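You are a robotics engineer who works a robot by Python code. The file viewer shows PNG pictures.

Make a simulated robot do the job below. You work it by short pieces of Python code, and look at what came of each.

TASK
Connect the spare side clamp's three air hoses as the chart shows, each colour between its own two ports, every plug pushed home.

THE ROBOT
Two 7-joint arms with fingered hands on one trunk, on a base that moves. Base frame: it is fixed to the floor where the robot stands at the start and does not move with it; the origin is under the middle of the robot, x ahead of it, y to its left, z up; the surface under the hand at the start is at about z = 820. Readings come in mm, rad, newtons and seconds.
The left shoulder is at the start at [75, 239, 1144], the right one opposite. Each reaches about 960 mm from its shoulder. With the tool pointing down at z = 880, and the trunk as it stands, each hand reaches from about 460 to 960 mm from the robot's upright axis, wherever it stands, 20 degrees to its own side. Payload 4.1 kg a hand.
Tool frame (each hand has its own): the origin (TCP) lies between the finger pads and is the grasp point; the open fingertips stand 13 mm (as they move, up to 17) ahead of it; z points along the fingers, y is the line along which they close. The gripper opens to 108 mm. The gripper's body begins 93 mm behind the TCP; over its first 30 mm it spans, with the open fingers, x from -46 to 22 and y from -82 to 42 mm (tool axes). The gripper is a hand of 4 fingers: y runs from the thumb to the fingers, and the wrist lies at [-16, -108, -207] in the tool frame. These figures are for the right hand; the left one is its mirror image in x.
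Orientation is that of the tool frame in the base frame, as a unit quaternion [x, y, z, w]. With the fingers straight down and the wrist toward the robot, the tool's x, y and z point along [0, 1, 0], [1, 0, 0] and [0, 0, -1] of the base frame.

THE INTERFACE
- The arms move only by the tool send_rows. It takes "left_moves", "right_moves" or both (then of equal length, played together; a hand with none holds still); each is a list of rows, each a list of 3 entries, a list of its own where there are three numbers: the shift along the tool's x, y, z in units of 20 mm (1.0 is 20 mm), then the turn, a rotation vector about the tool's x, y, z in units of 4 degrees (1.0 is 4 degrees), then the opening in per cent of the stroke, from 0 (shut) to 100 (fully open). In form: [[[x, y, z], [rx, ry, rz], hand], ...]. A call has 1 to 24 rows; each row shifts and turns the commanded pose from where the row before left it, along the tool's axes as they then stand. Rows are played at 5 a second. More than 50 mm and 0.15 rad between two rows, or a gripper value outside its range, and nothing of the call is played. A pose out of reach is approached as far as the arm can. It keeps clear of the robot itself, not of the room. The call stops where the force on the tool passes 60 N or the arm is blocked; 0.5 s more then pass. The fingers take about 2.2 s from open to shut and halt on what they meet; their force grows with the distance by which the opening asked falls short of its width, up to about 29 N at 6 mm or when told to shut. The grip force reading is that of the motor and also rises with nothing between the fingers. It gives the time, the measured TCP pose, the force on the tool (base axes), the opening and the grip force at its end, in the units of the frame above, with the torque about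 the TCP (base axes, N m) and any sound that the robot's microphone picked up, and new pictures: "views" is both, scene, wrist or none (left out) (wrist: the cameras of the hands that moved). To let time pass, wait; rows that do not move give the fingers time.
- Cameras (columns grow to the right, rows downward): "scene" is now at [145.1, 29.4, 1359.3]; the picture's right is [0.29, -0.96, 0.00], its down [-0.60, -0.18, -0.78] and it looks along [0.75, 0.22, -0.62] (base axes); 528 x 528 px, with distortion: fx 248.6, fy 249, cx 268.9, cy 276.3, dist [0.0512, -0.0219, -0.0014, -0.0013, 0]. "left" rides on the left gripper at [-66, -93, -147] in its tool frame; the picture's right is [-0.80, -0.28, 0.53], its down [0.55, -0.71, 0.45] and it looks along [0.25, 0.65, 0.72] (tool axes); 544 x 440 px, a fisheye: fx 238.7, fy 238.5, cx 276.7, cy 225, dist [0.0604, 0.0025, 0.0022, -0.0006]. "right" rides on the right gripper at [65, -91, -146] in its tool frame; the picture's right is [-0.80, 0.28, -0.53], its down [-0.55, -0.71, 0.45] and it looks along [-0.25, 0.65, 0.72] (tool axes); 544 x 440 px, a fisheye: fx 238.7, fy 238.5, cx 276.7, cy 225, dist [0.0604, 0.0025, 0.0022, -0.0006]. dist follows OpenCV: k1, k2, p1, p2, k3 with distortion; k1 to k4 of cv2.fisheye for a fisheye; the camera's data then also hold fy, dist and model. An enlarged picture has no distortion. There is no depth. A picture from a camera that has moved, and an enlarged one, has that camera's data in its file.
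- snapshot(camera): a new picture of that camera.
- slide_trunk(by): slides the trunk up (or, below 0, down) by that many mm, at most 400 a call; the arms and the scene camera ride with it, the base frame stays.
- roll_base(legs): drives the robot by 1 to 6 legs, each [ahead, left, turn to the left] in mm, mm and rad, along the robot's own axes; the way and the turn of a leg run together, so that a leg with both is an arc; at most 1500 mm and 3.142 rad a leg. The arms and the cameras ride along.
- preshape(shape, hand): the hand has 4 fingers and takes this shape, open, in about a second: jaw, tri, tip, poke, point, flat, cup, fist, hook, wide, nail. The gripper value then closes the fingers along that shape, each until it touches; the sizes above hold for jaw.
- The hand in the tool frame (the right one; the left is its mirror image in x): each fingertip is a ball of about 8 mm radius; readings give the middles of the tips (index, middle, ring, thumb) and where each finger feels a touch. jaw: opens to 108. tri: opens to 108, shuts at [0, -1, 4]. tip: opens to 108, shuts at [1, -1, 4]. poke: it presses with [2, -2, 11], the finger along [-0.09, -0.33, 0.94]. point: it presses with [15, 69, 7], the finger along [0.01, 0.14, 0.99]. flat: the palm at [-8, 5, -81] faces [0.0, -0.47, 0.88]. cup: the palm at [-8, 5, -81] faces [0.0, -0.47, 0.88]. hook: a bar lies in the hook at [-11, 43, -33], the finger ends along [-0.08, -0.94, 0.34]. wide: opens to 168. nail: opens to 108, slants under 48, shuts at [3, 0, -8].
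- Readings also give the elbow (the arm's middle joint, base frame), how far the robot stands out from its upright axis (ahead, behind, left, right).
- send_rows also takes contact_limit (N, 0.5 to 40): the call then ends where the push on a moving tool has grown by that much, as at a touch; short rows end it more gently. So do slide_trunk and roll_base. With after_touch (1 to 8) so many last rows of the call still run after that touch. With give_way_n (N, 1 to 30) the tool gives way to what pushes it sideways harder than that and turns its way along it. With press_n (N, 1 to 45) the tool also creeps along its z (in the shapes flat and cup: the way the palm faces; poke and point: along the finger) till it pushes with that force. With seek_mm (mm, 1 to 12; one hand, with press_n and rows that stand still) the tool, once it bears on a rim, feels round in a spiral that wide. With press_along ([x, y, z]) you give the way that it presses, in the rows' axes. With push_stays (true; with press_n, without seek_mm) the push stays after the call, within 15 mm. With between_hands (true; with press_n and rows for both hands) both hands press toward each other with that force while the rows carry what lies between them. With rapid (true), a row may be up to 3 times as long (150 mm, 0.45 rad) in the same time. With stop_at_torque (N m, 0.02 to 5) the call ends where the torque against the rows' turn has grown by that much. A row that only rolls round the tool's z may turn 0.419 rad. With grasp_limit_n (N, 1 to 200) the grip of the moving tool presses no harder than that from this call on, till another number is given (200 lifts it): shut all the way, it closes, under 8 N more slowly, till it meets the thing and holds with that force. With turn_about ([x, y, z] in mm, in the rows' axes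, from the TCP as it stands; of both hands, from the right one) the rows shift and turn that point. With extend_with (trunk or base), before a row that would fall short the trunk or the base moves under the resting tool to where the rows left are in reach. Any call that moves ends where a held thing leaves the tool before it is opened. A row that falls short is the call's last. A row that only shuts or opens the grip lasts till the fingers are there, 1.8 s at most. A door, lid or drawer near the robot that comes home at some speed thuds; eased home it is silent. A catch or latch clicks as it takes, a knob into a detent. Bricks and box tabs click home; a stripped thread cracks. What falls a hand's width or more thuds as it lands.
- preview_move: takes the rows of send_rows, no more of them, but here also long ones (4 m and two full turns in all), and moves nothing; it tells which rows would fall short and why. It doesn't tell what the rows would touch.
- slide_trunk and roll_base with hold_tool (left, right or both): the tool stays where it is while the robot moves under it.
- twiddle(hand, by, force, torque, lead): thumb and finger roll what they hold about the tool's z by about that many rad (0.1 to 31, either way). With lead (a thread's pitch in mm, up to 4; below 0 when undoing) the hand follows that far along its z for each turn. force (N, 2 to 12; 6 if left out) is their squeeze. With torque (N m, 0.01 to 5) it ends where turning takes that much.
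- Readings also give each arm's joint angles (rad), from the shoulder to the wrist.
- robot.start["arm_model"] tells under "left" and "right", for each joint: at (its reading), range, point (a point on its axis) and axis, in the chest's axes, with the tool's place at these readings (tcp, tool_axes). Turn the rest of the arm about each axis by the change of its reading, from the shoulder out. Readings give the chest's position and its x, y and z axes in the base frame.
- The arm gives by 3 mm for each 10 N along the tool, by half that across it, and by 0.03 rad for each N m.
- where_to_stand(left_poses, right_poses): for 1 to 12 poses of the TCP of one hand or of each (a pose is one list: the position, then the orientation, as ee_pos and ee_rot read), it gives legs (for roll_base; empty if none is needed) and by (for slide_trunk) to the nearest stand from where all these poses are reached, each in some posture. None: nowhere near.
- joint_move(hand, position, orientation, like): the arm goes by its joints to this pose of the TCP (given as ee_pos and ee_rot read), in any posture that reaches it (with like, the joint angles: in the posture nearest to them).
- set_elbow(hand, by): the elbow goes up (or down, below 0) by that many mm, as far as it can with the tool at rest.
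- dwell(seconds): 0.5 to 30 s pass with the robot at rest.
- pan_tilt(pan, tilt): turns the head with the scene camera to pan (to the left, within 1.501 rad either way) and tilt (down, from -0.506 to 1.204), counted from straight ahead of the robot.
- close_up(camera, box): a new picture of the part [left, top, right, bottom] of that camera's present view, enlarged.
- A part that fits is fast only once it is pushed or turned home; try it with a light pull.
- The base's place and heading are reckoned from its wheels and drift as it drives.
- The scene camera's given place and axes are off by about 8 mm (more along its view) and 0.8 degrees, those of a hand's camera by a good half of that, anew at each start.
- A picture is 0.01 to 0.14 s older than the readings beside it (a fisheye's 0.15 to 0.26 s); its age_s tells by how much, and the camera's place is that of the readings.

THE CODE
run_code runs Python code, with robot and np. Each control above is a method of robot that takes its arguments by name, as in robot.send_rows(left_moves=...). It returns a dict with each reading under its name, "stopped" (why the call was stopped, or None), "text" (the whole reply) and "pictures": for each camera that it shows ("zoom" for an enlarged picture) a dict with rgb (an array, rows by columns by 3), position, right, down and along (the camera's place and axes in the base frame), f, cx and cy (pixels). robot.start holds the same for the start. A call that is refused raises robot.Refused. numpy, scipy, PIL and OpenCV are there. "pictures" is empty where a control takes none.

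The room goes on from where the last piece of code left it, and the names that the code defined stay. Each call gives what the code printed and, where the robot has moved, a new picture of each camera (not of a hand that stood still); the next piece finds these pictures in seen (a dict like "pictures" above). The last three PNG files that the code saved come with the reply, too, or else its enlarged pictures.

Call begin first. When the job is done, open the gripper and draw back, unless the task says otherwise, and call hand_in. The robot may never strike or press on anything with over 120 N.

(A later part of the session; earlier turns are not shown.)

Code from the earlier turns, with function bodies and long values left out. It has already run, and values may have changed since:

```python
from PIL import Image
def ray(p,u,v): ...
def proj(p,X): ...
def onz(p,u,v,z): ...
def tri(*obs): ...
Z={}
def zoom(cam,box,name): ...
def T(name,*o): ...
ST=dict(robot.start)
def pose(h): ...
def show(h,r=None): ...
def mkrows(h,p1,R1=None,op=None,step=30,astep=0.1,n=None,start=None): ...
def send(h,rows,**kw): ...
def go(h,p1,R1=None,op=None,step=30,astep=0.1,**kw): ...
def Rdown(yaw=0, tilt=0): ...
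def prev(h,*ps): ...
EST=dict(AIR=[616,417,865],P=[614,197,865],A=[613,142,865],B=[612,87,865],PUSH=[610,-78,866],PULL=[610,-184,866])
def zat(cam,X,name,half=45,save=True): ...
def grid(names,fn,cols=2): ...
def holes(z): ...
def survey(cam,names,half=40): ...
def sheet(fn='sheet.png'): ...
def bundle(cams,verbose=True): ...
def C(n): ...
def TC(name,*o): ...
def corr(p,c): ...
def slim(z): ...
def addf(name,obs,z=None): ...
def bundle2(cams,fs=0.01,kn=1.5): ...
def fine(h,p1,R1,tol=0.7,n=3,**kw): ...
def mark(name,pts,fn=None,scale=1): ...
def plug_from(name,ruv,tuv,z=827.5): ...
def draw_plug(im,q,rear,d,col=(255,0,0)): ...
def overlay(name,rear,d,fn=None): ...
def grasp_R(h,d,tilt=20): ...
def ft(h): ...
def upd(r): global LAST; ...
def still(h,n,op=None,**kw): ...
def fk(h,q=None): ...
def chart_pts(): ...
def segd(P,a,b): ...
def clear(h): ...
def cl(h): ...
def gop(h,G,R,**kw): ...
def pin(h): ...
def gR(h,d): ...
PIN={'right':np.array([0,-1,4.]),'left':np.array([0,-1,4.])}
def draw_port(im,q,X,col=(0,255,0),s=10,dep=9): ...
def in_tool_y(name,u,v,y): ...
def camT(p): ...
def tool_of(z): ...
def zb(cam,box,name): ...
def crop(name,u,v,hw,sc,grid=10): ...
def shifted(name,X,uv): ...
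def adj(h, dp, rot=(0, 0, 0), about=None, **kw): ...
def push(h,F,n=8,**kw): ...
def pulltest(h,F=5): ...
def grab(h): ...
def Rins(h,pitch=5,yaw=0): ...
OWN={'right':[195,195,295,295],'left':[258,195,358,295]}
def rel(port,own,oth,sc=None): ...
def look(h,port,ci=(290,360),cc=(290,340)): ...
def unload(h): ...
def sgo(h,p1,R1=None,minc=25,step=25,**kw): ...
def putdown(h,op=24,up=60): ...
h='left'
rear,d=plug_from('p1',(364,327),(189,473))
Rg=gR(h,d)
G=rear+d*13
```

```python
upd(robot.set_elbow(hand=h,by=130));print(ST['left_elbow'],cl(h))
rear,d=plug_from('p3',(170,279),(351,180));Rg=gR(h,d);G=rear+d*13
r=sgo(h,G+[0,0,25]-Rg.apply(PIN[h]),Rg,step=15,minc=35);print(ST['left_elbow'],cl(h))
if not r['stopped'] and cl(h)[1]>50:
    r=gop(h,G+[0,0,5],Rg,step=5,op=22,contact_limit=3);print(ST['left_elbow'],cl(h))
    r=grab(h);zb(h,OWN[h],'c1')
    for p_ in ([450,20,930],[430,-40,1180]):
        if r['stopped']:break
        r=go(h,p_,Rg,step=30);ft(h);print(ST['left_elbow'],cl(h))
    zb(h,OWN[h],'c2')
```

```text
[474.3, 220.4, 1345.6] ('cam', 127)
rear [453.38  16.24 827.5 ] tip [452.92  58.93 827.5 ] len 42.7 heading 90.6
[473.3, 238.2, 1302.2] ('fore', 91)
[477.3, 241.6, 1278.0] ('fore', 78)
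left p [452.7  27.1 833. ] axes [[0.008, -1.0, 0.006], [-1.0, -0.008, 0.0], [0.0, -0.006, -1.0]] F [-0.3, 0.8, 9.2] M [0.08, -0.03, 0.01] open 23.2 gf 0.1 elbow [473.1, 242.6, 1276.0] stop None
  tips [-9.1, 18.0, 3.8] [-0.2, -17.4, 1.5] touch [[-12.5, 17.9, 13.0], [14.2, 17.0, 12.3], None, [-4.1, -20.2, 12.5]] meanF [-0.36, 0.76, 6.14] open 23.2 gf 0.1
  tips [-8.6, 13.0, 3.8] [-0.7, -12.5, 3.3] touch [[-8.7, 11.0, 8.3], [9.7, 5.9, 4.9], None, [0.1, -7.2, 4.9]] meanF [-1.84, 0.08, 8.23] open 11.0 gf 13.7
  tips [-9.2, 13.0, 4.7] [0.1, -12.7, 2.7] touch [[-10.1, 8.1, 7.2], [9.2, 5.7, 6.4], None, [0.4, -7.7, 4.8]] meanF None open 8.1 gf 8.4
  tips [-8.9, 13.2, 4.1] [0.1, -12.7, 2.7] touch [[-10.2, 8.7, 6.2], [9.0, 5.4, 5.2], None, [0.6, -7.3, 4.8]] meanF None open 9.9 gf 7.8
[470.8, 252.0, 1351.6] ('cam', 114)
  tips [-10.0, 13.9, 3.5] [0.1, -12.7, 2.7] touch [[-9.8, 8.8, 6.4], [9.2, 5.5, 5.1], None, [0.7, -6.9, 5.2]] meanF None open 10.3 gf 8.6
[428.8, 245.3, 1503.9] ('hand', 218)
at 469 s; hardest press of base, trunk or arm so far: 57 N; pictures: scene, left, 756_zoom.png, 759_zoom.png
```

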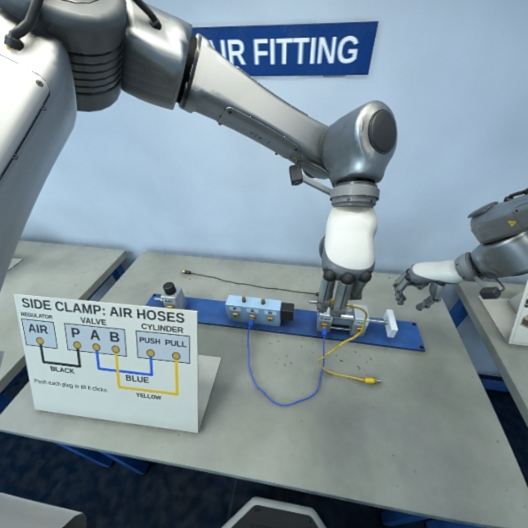

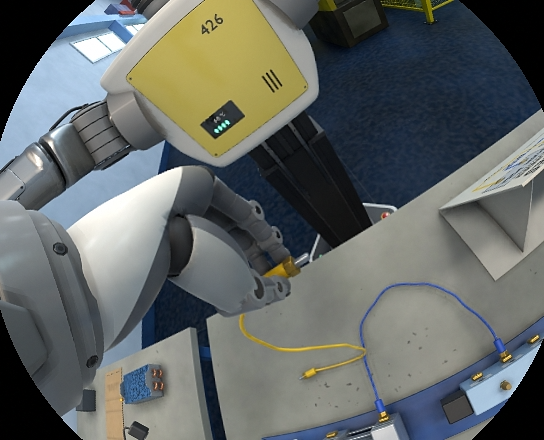

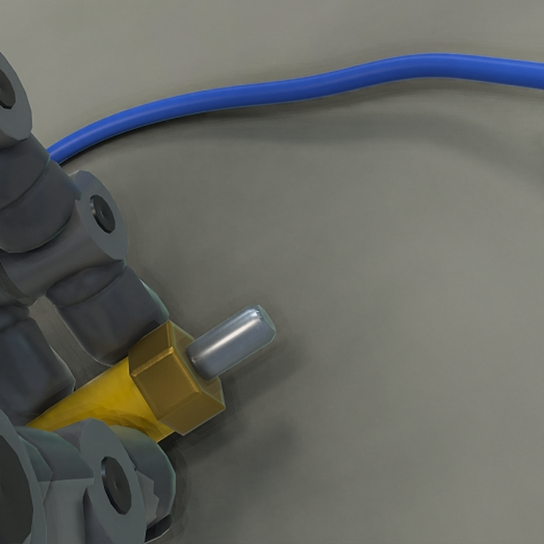

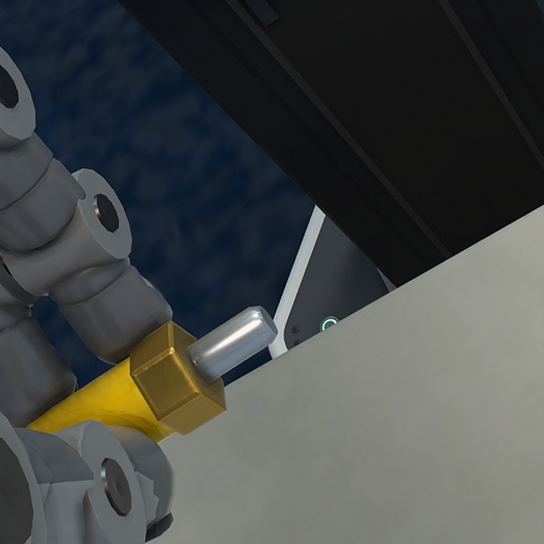

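```python
for p_,yw in (([370,100,1150],200),([330,40,980],200),([340,30,890],180)):
    r=sgo(h,p_,Rdown(yw),minc=30,step=30);ft(h);print(pose(h)[0],ST['left_elbow'],cl(h))
    if r['stopped']:break
zb(h,OWN[h],'c2');zat('right',[450,-70,840],'v1',half=90)
```

```text
tips [-10.0, 12.9, 4.9] [0.1, -12.7, 2.7] touch [[-9.8, 8.1, 7.0], [8.3, 6.9, 5.1], None, [0.6, -7.6, 4.6]] meanF None open 9.0 gf 7.9
[ 368.2  100.8 1150.6] [373.5, 402.9, 1516.7] ('hand', 106)
  tips [-10.0, 12.9, 4.9] [-0.2, -12.2, 3.4] touch [[-9.4, 8.1, 6.8], [8.8, 6.1, 5.1], None, [0.6, -6.7, 4.9]] meanF None open 9.8 gf 7.7
[331.2  39.4 981.4] [455.5, 310.0, 1409.6] ('cam', 75)
  tips [-9.1, 11.8, 5.0] [-0.2, -12.2, 3.4] touch [[-9.8, 7.0, 8.0], [9.0, 5.8, 5.0], None, [0.1, -6.7, 5.3]] meanF None open 7.4 gf 8.1
[339.2  28.2 891.2] [473.1, 247.9, 1336.5] ('cam', 79)
at 483 s; hardest press of base, trunk or arm so far: 57 N; pictures: scene, left, 771_zoom.png, 773_zoom.png
```

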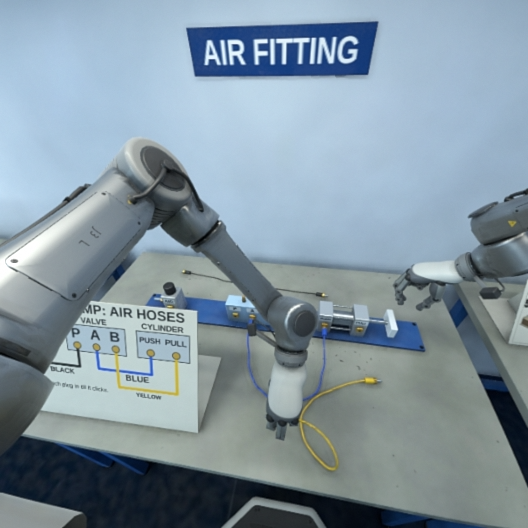

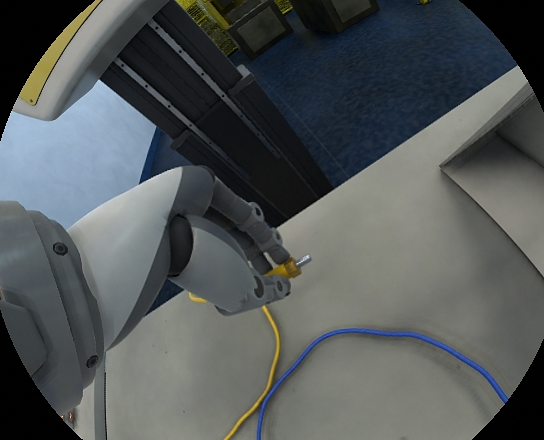

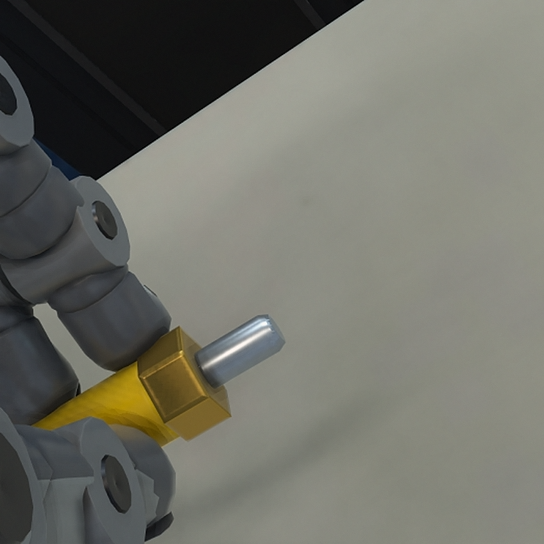

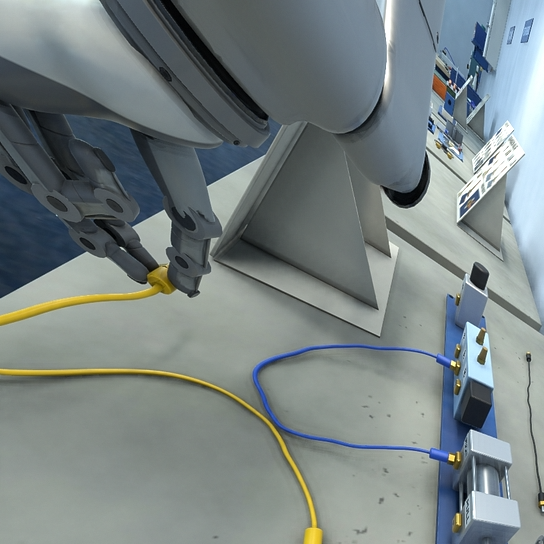

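```python
print(h); show('left'); ft('left')
h='left'
for p_,yw in (([420,80,900],140),([510,85,880],100),([535,80,860],90)):
    r=sgo(h,p_,Rdown(yw),minc=30,step=25);ft(h);print(pose(h)[0],ST['left_elbow'],cl(h))
    if r['stopped']:break
zb(h,OWN[h],'c2');zat('right',[450,-70,840],'v1',half=90)
```

```text
left
left p [339.2  28.2 891.2] axes [[0.006, -1.0, 0.008], [-1.0, -0.006, 0.003], [-0.003, -0.008, -1.0]] F [0.2, -0.1, -0.8] M [-0.01, -0.01, -0.02] open 7.4 gf 8.1 elbow [473.1, 247.9, 1336.5] stop None
  tips [-9.1, 11.8, 5.0] [-0.2, -12.2, 3.4] touch [[-9.8, 7.0, 8.0], [9.0, 5.8, 5.0], None, [0.1, -6.7, 5.3]] meanF None open 7.4 gf 8.1
  tips [-10.4, 11.7, 4.4] [-0.2, -12.2, 3.4] touch [[-11.1, 6.5, 7.0], [8.5, 4.7, 5.2], None, [0.7, -6.9, 4.6]] meanF None open 9.3 gf 8.0
[419.7  80.9 898.9] [471.7, 221.3, 1360.8] ('hand', 85)
  tips [-10.4, 11.7, 4.4] [0.0, -12.4, 2.9] touch [[-9.7, 7.2, 7.4], [9.3, 4.5, 5.8], None, [0.1, -6.1, 6.3]] meanF None open 7.4 gf 8.1
[510.3  87.  880. ] [473.2, 186.3, 1347.9] ('hand', 100)
  tips [-10.4, 11.7, 4.4] [-1.5, -12.8, 2.6] touch [[-10.0, 7.2, 6.8], [9.6, 5.0, 5.8], None, [0.4, -5.5, 5.2]] meanF None open 8.7 gf 7.8
[535.7  79.5 860.1] [469.5, 177.1, 1330.0] ('hand', 124)
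at 493 s; hardest press of base, trunk or arm so far: 57 N; pictures: scene, left, 786_zoom.png, 788_zoom.png
```

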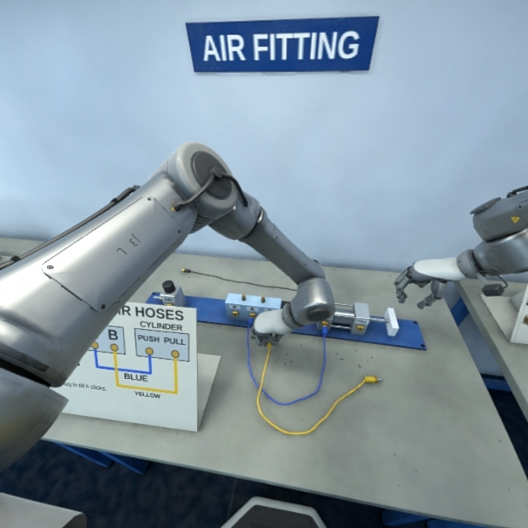

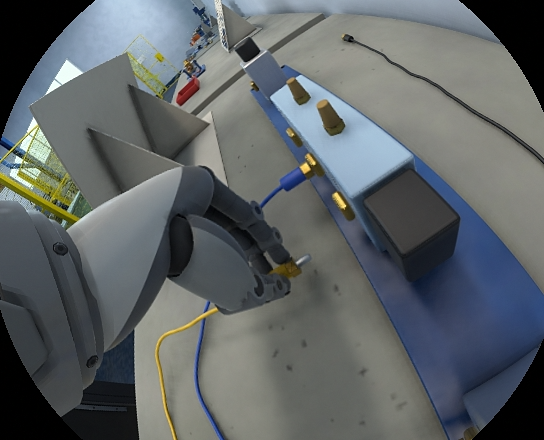

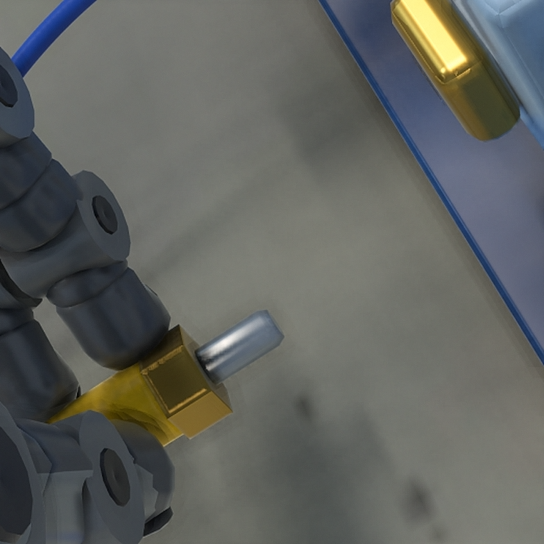

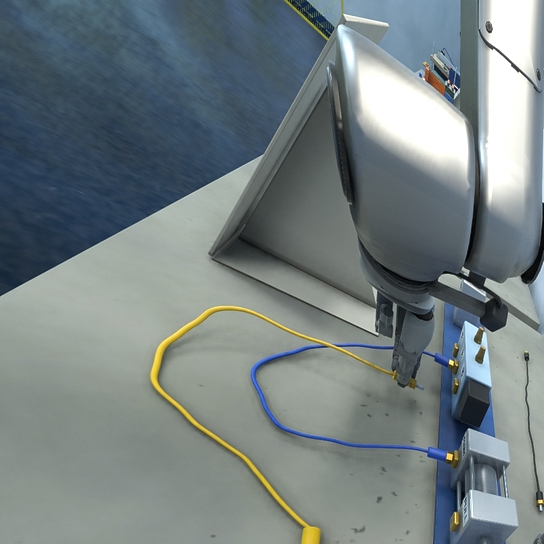

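```python
TIP=in_tool_y('c2',276,322,-2.0);print(TIP)
Ri=Rins(h,4)
r=go(h,EST['B']+[-9,0,0]-Ri.apply(TIP),Ri,step=12);show(h);ft(h);print(cl(h))
look(h,'B');zat('scene',EST['B']+[-30,0,0],'s',half=40);Image.fromarray(Z['s']['rgb']).save('s.png');print(proj(C('i1'),EST['B']),proj(C('c3'),EST['B']))
```

```text
[-31.25  -2.     3.7 ]
left p [565.9  91.8 872.4] axes [[-0.998, -0.0, -0.07], [0.0, 1.0, -0.004], [0.07, -0.004, -0.998]] F [1.0, 0.3, 0.2] M [0.0, 0.01, -0.01] open 8.7 gf 8.6 elbow [469.0, 187.3, 1337.1] stop None
  tips [-10.4, 11.7, 4.4] [-1.0, -11.8, 3.4] touch [[-10.4, 6.7, 7.3], [8.8, 5.6, 6.1], None, [-0.6, -6.0, 5.3]] meanF None open 8.7 gf 8.6
('hand', 125)
[341.45 379.07] [327.84 290.84]
at 494 s; hardest press of base, trunk or arm so far: 57 N; pictures: scene, left, o.png, s.png
```

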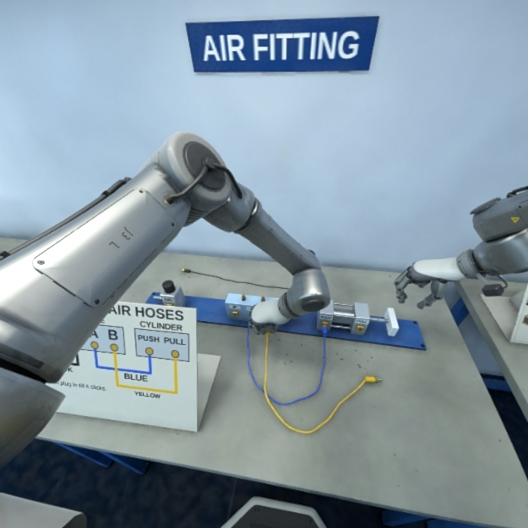

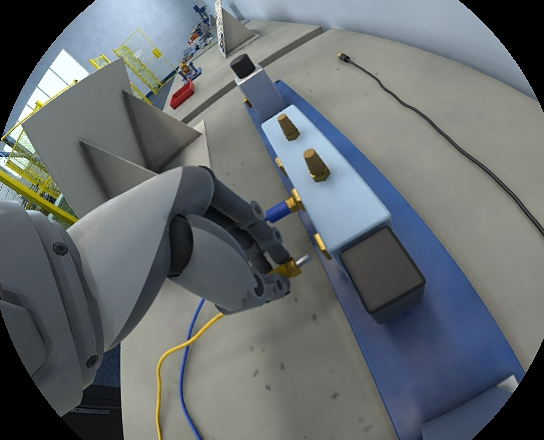

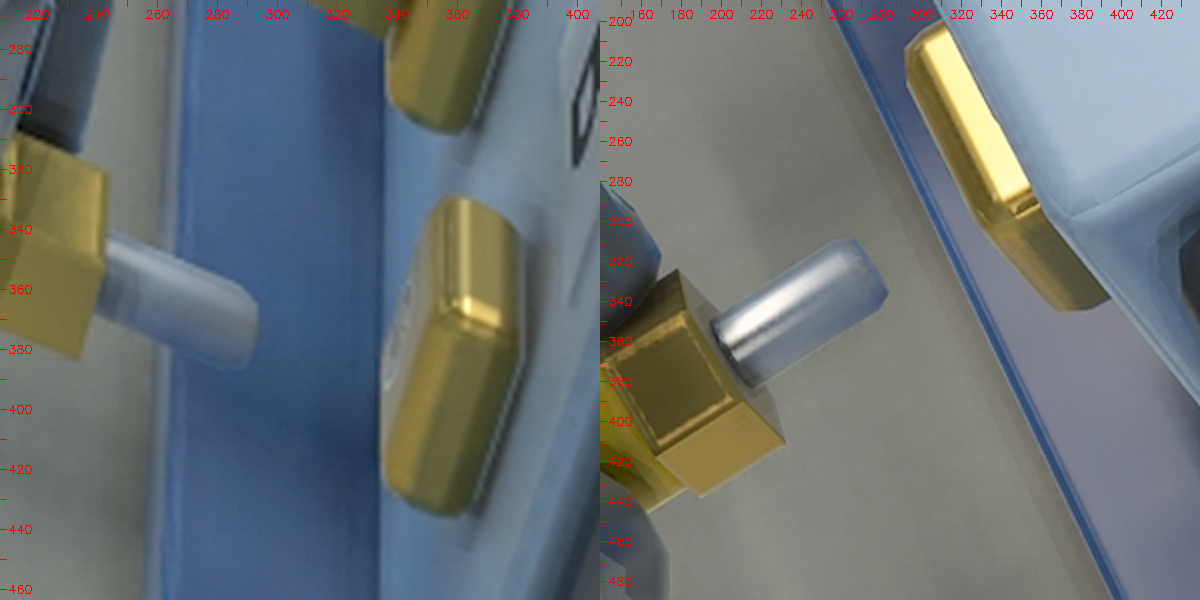

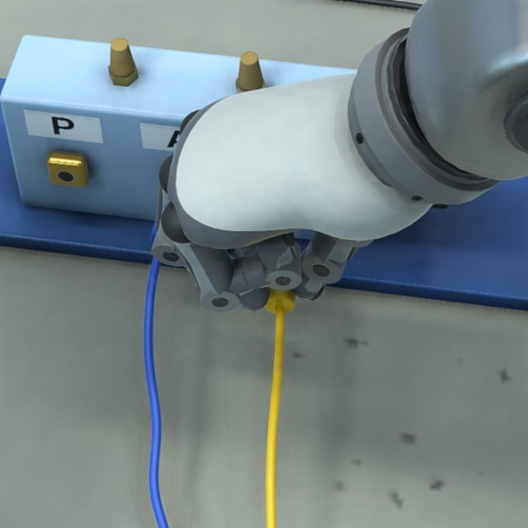

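```python
off,dd=rel('B',[(332,281),(275,324),(207,366)],[(340,376),(290,374),(238,352)],('P',(65,176),(280,303)))
```

```text
tip-port [-10.93   1.34  -5.41] [0.47 0.47] base [-23.22   0.46  -5.01] [0.56 0.56] len 12.3 yaw 4.1 pitch up -1.9
tip in tool [-29.72   0.88   8.8 ]
rear by scene [-53.23  -2.25  -0.06]
at 494 s; hardest press of base, trunk or arm so far: 57 N; pictures: none, as the robot has not moved
```

```python
TIP=np.array([-29.7,0.9,8.8])
adj(h,[6.5,-1.3,5.4],(0,-3,-4.3),step=4);show(h)
look(h,'B')
```

```text
left p [571.3  90.9 876.6] axes [[-0.99, 0.072, -0.12], [0.072, 0.997, 0.004], [0.12, -0.004, -0.993]] F [0.3, 0.7, -0.7] M [0.0, -0.01, -0.01] open 7.6 gf 7.7 elbow [469.9, 185.1, 1349.2] stop None
at 495 s; hardest press of base, trunk or arm so far: 57 N; pictures: scene, left, o.png
```

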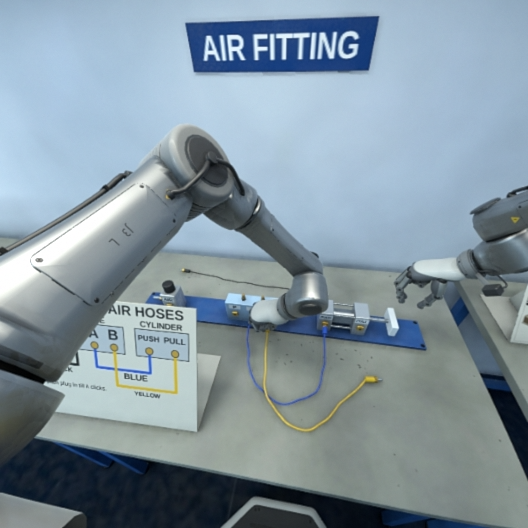

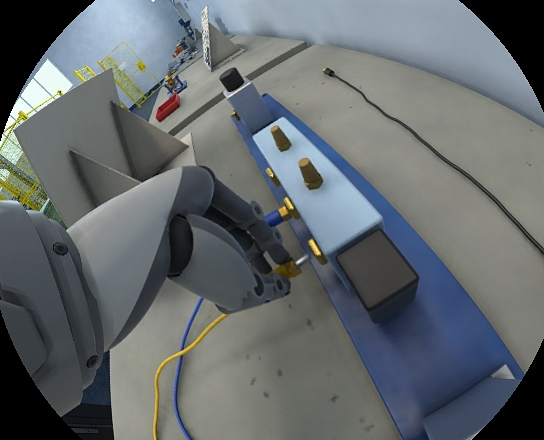

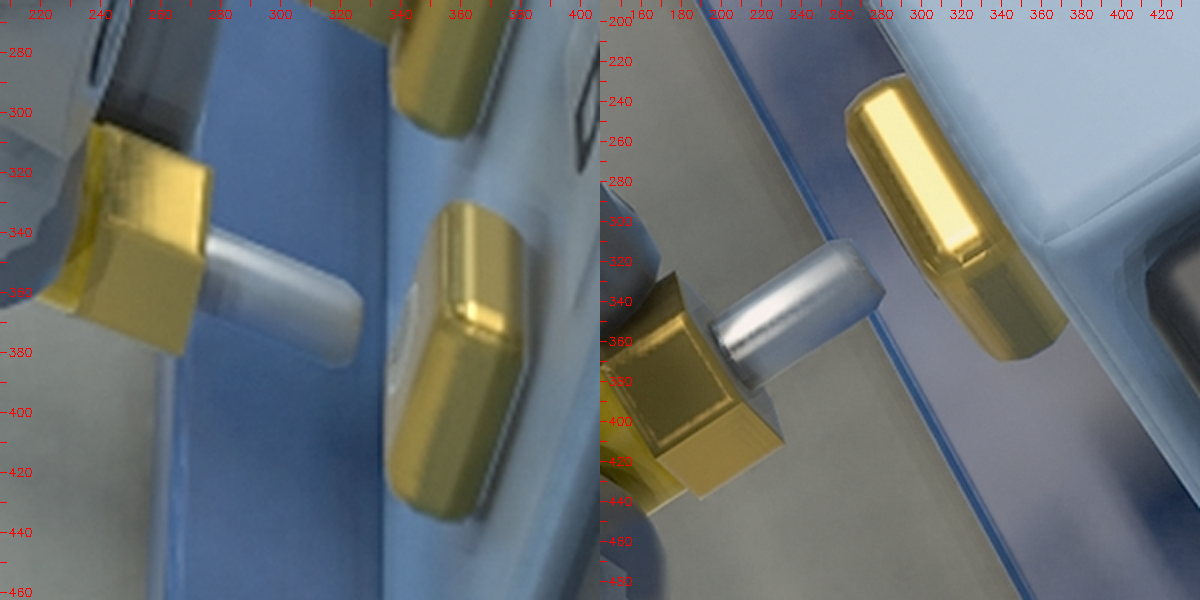

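```python
p0=pose(h)[0]
r=adj(h,[12,0,0.7],step=2,contact_limit=3);print(pose(h)[0]-p0);ft(h)
look(h,'B');a=np.array(Image.open('o.png'))
if pose(h)[0][0]-p0[0]>6:
    r=push(h,12,n=8,grasp_limit_n=18);show(h)
    look(h,'B');Image.fromarray(np.vstack([a,np.array(Image.open('o.png'))])).save('o.png')
```

```text
STOPPED stopped in row 4 (left hand): the force on the tool changed by as much as was asked; the commanded pose now lies on the row's line, as far along as the tool got
[ 4.4 -1.4 -0.8]
  tips [-8.2, 11.4, 4.1] [-1.0, -11.0, 2.5] touch [[-9.7, 7.4, 5.7], [8.8, 4.5, 6.1], None, [-0.1, -6.1, 6.0]] meanF None open 8.4 gf 8.4
at 497 s; hardest press of base, trunk or arm so far: 57 N; pictures: scene, o.png
```

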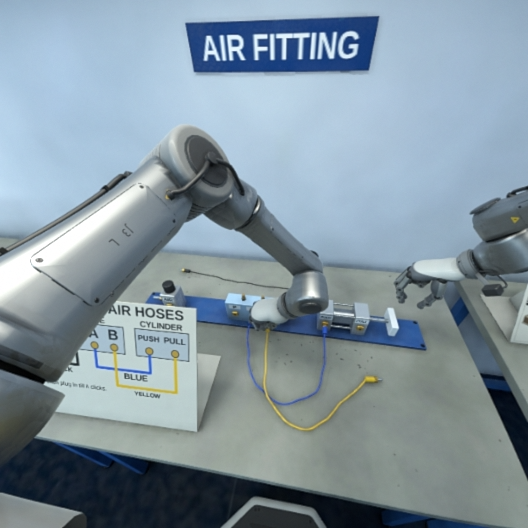

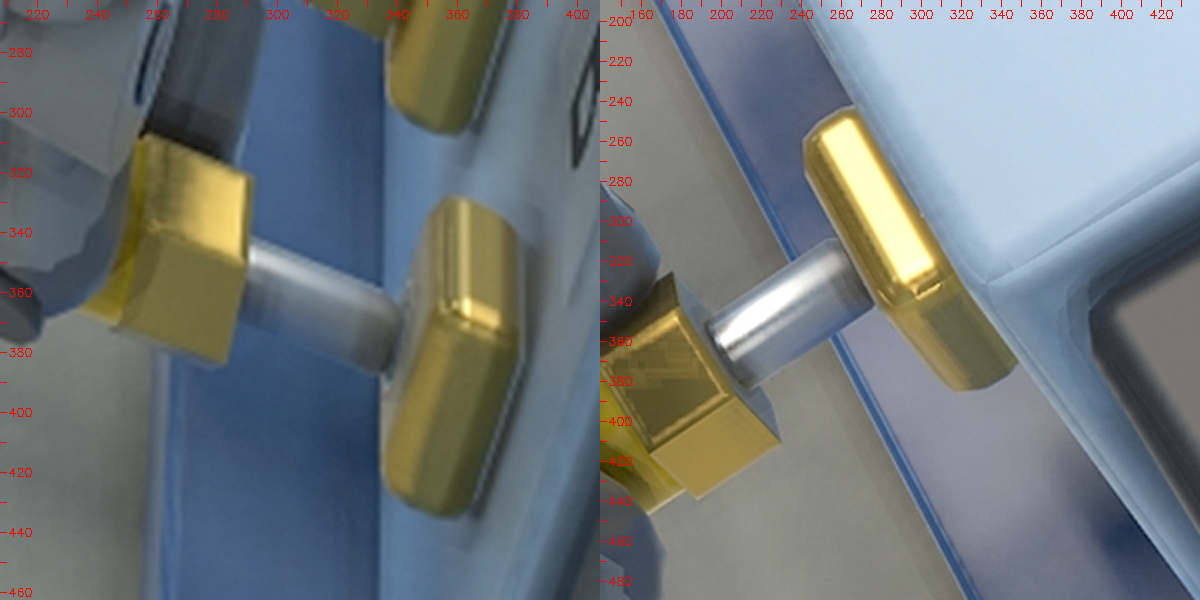

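```python
r=push(h,6,n=7,grasp_limit_n=12);show(h)
look(h,'B')
```

```text
STOPPED stopped in row 7 (left hand): the held thing left the tool; the commanded pose is now the measured one
moved [3.1 2.8 1.5] F [0.6, -0.5, 0.8] stopped in row 7 (left hand): the held thing left the tool; the commanded pose is now the measured one
  tips [-9.9, 3.5, 4.5] [-1.1, -7.9, 4.4] touch None meanF [-2.88, 0.04, 0.63] open 0.1 gf 9.0
9]
hardest press of base, trunk or arm so far: 57 N
stops so far: 1
stopped in row 7 (left hand): the held thing left the tool; the commanded pose is now the measured one
left p [578.8  92.3 877.3] axes [[-0.99, 0.07, -0.122], [0.07, 0.998, 0.002], [0.122, -0.006, -0.993]] F [0.6, -0.5, 0.8] M [-0.01, 0.01, -0.02] open 0.1 gf 9.0 elbow [470.3, 180.3, 1346.0] stop stopped in row 7 (left hand): the held thing left the tool; the commanded pose is now the measured one
at 499 s; hardest press of base, trunk or arm so far: 57 N; pictures: scene, left, o.png
```

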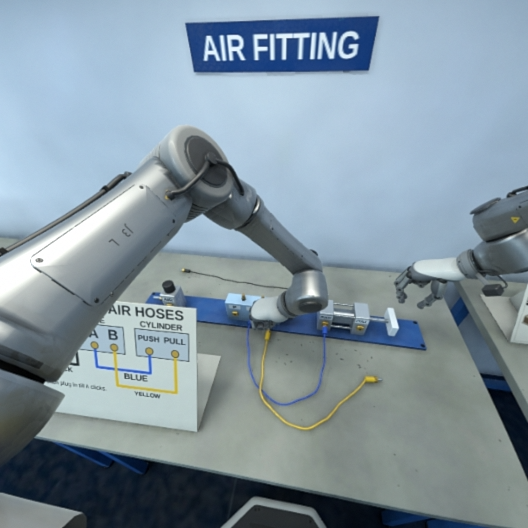

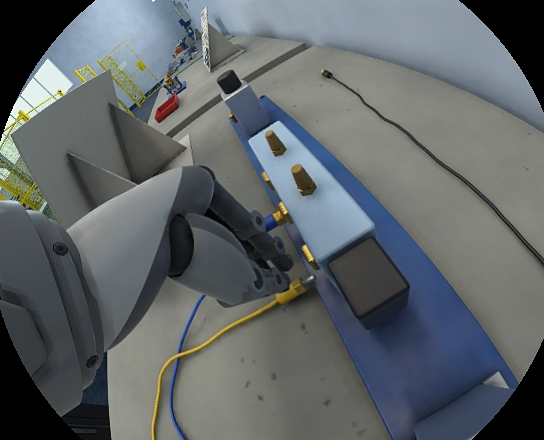

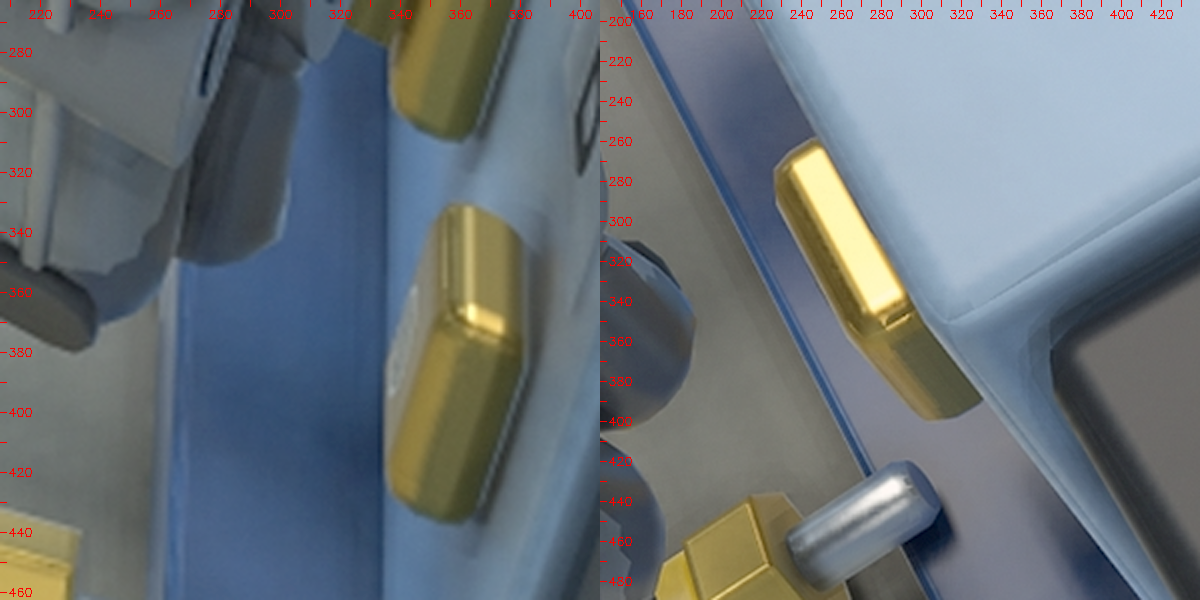

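```python
r=still(h,1,op=22);r=go(h,[530,70,890],Rdown(90));upd(robot.dwell(seconds=0.5));show(h)
zat(h,[578,85,830],'p1',half=45);zat('right',[578,85,830],'v1',half=25)
```

```text
left p [529.5  68.7 888.5] axes [[-1.0, 0.002, -0.002], [0.002, 1.0, 0.0], [0.002, -0.0, -1.0]] F [0.3, 0.1, -1.0] M [0.0, 0.0, 0.0] open 21.7 gf 0.1 elbow [471.6, 178.7, 1345.1] stop None
at 501 s; hardest press of base, trunk or arm so far: 57 N; pictures: scene, left, 816_zoom.png, 818_zoom.png
```

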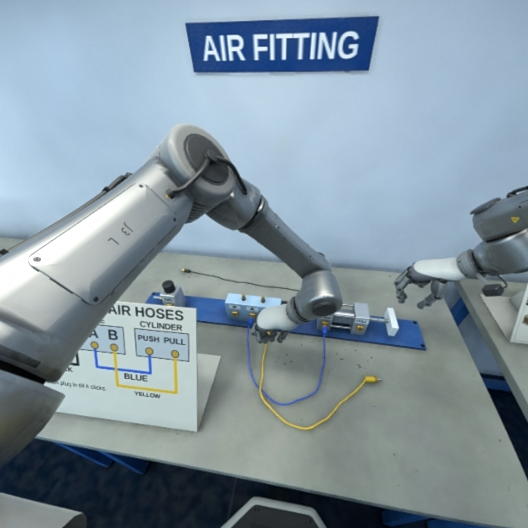

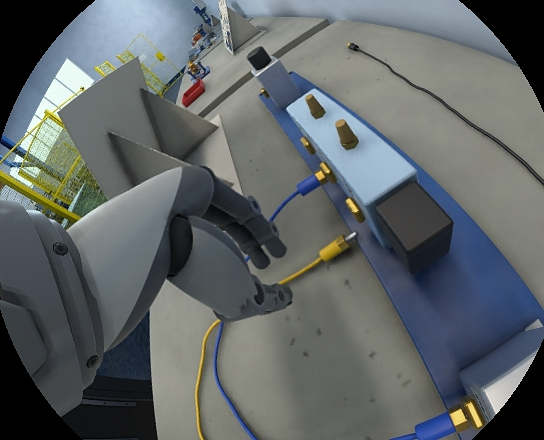

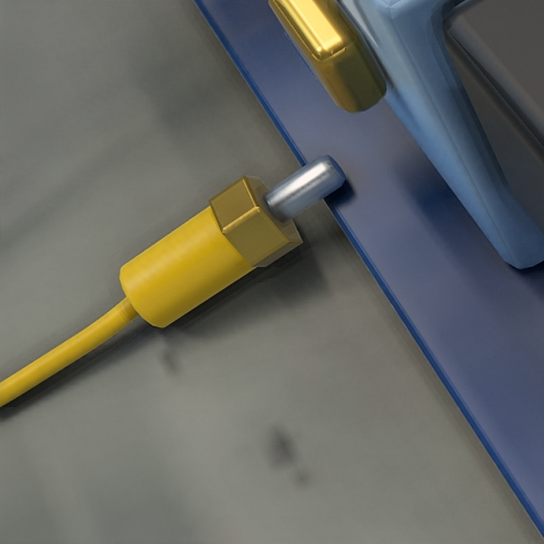

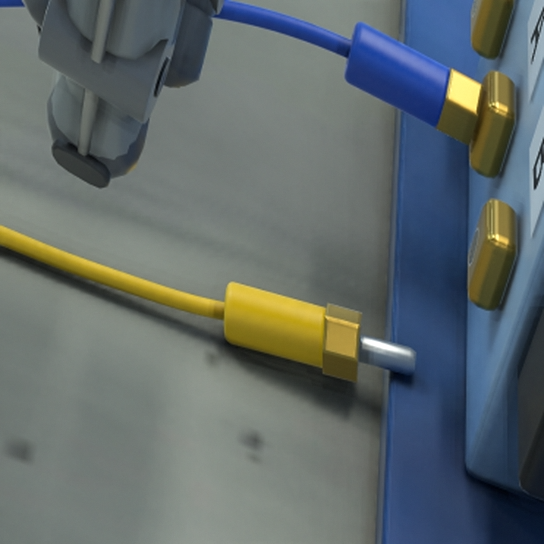

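```python
a=TC('rear',('p1',140,296),('v1',226,312));b=TC('tip',('p1',335,170),('v1',414,362))
a1=onz(C('p1'),140,296,827.2);b1=onz(C('p1'),335,170,835.5);print(a1,b1,np.linalg.norm(b1-a1))
d=(b1-a1)/np.linalg.norm(b1-a1);rear=a1;hd=np.degrees(np.arctan2(d[1],d[0]));print(hd,np.degrees(np.arcsin(d[2])))
Rg=Rins(h,6,hd);G=rear+d*12.5
r=gop(h,G+[-3,0,25],Rg,step=12);upd(robot.dwell(seconds=0.5));zat(h,G,'p3',half=50);overlay('p3',rear,d)
```

```text
rear [559.92  90.85 828.91] [0.6 0.6]
tip [601.27  86.57 838.54] [0.4 0.4]
[560.18  91.53 827.2 ] [601.67  88.18 835.5 ] 42.446518565547144
-4.623352242967099 11.276281289343345
at 504 s; hardest press of base, trunk or arm so far: 57 N; pictures: scene, left, p3_o.png
```

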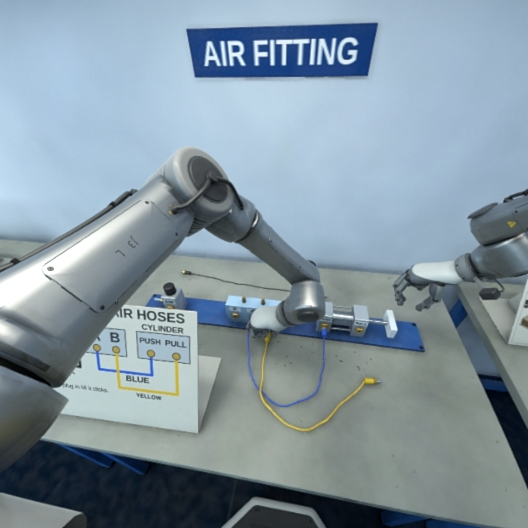

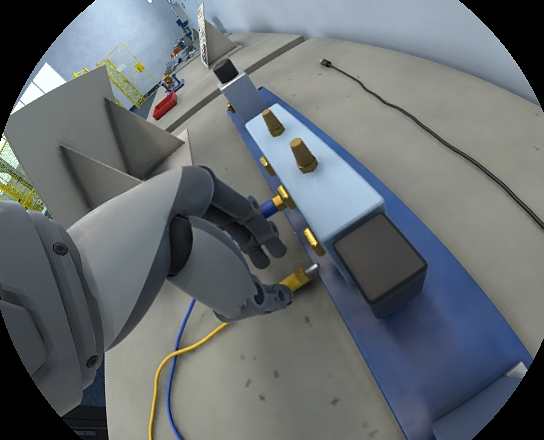

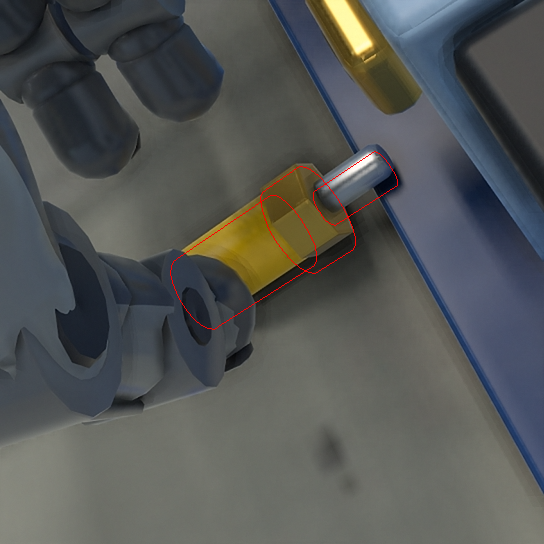

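```python
r=gop(h,G+[0,0.5,3.5],Rg,step=5,op=21,contact_limit=3);show(h)
r=grab(h)
if not r['stopped']:
    TIP=np.array([-30,-2.5,3.5]);Ri=Rins(h,1)
    r=go(h,EST['B']+[-10,0,0]-Ri.apply(TIP),Ri,step=10);show(h);ft(h)
look(h,'B');zat('scene',EST['B']+[-30,0,0],'s',half=40);Image.fromarray(Z['s']['rgb']).save('s.png')
```

```text
left p [569.5  91.1 838.1] axes [[-0.992, 0.078, -0.104], [0.078, 0.997, 0.004], [0.104, -0.004, -0.995]] F [-0.9, -0.3, 1.5] M [0.03, 0.01, 0.05] open 22.5 gf 0.1 elbow [470.7, 180.6, 1311.3] stop None
left p [570.8  93.  833.4] axes [[-0.991, 0.082, -0.102], [0.082, 0.997, 0.008], [0.102, -0.0, -0.995]] F [-2.2, 0.8, 7.9] M [0.25, 0.08, 0.07] open 22.6 gf 0.1 elbow [475.1, 181.1, 1305.0] stop None
  tips [-9.0, 19.2, 4.0] [0.7, -20.2, 3.8] touch [None, [13.6, 16.4, 11.9], None, [6.8, -21.7, 13.6]] meanF [-0.34, 0.26, 5.12] open 22.6 gf 0.1
  tips [-9.9, 11.4, 4.4] [-0.3, -12.5, 3.2] touch [[-9.2, 7.5, 3.5], [11.1, 9.1, 7.7], None, [-0.7, -6.0, 4.4]] meanF [-0.97, 2.48, 7.88] open 9.9 gf 13.9
  tips [-9.2, 12.3, 5.7] [-0.6, -12.3, 3.0] touch [[-9.3, 7.5, 4.2], [9.5, 6.9, 4.4], None, [-1.6, -5.5, 3.5]] meanF None open 7.5 gf 9.0
left p [566.5  90.8 874.8] axes [[-1.0, -0.0, -0.018], [0.0, 1.0, -0.002], [0.018, -0.002, -1.0]] F [0.3, -0.4, 0.4] M [0.0, 0.0, 0.01] open 6.8 gf 8.3 elbow [471.2, 196.4, 1329.6] stop None
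  tips [-9.2, 12.3, 5.7] [-0.6, -12.3, 3.0] touch [[-10.0, 6.8, 3.8], [9.2, 7.5, 5.3], None, [-0.7, -6.0, 4.5]] meanF None open 6.8 gf 8.3
at 511 s; hardest press of base, trunk or arm so far: 57 N; pictures: scene, left, o.png, s.png
```

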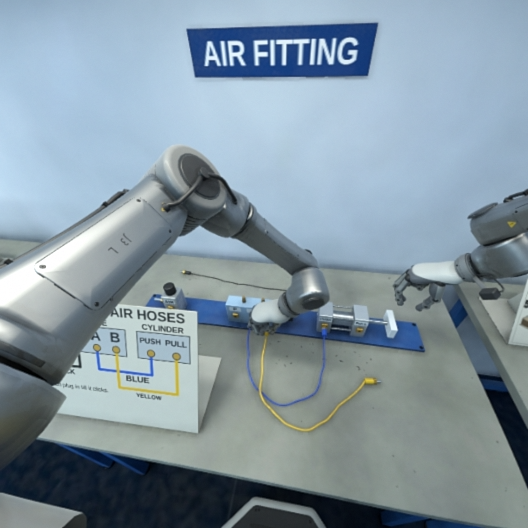

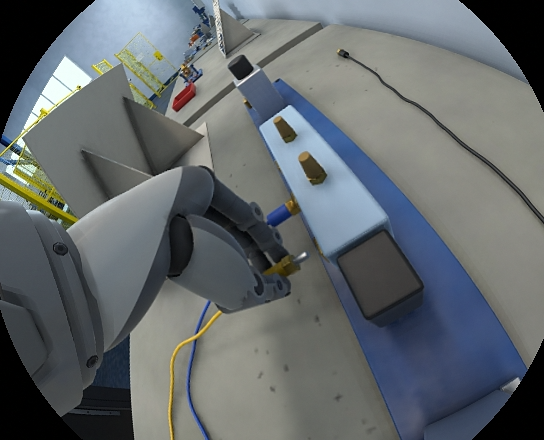

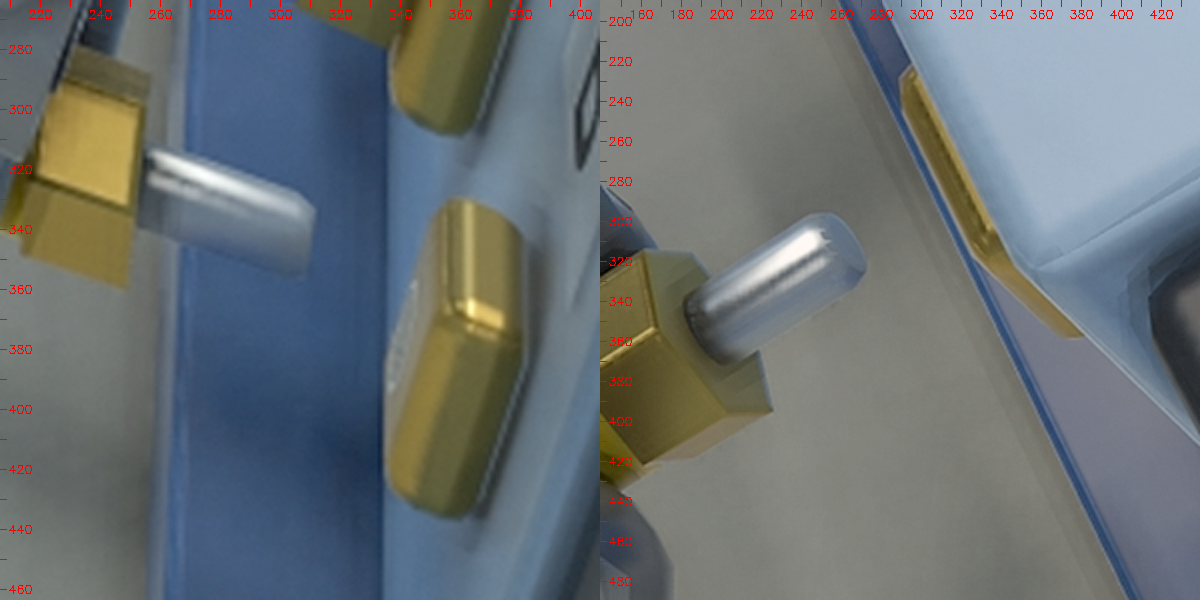

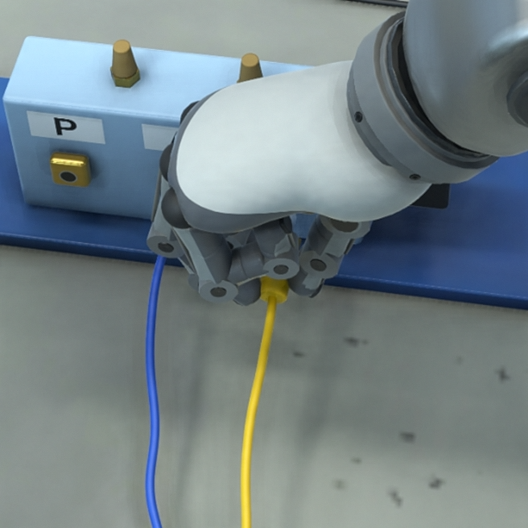

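```python
off,dd=rel('B',[(332,292),(263,311),(195,355)],[(341,376),(309,343),(252,326)],('P',(68,176),(271,295)))
```

```text
tip-port [-9.18  0.25  4.55] [0.44 0.44] base [-21.96   1.09   2.22] [0.67 0.67] len 13.0 yaw -3.8 pitch up 10.3
tip in tool [-31.08  -1.48   0.07]
rear by scene [-51.48   2.65   2.31]
at 511 s; hardest press of base, trunk or arm so far: 57 N; pictures: none, as the robot has not moved
```

```python
TIP=np.array([-31.1,-1.5,0.1])
adj(h,[5.5,-0.2,-4.5],(0,5,3.5),step=4);show(h)
look(h,'B')
```

```text
left p [571.   88.6 872. ] axes [[-0.996, -0.062, 0.07], [-0.062, 0.998, -0.002], [-0.07, -0.006, -0.998]] F [0.1, -0.1, -0.8] M [0.01, -0.03, 0.02] open 6.8 gf 7.8 elbow [475.0, 198.7, 1316.2] stop None
at 512 s; hardest press of base, trunk or arm so far: 57 N; pictures: scene, left, o.png
```

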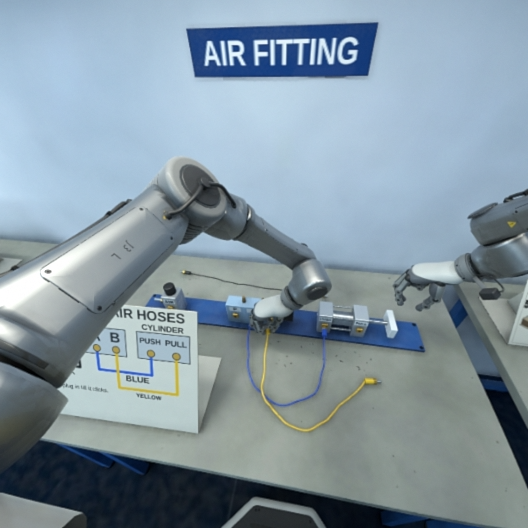

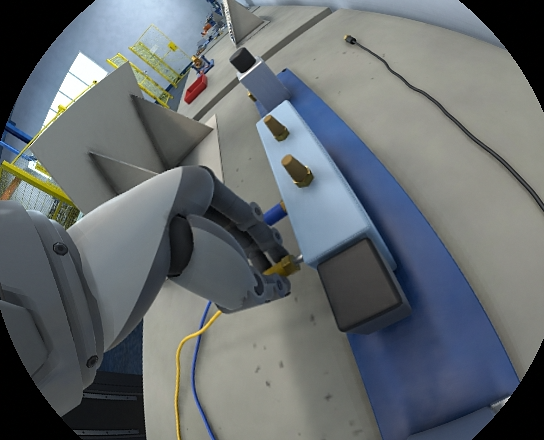

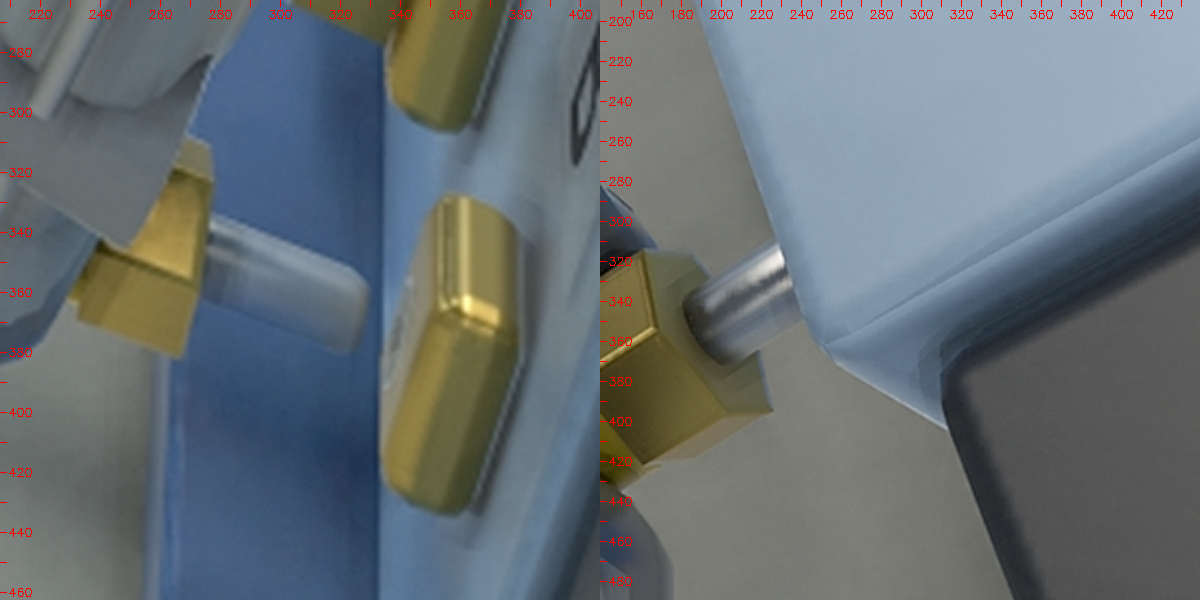

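```python
p0=pose(h)[0]
r=adj(h,[10,0,0],step=2,contact_limit=3);print(pose(h)[0]-p0);ft(h)
look(h,'B')
```

```text
STOPPED stopped in row 5 (left hand): the force on the tool changed by as much as was asked; the commanded pose now lies on the row's line, as far along as the tool got
[ 7.8 -1.   1.4]
  tips [-9.2, 12.3, 5.7] [-0.6, -12.3, 3.0] touch [[-8.4, 7.1, 4.4], [8.2, 6.5, 4.9], None, [-0.6, -6.1, 4.7]] meanF None open 7.0 gf 8.4
at 513 s; hardest press of base, trunk or arm so far: 57 N; pictures: scene, left, o.png
```

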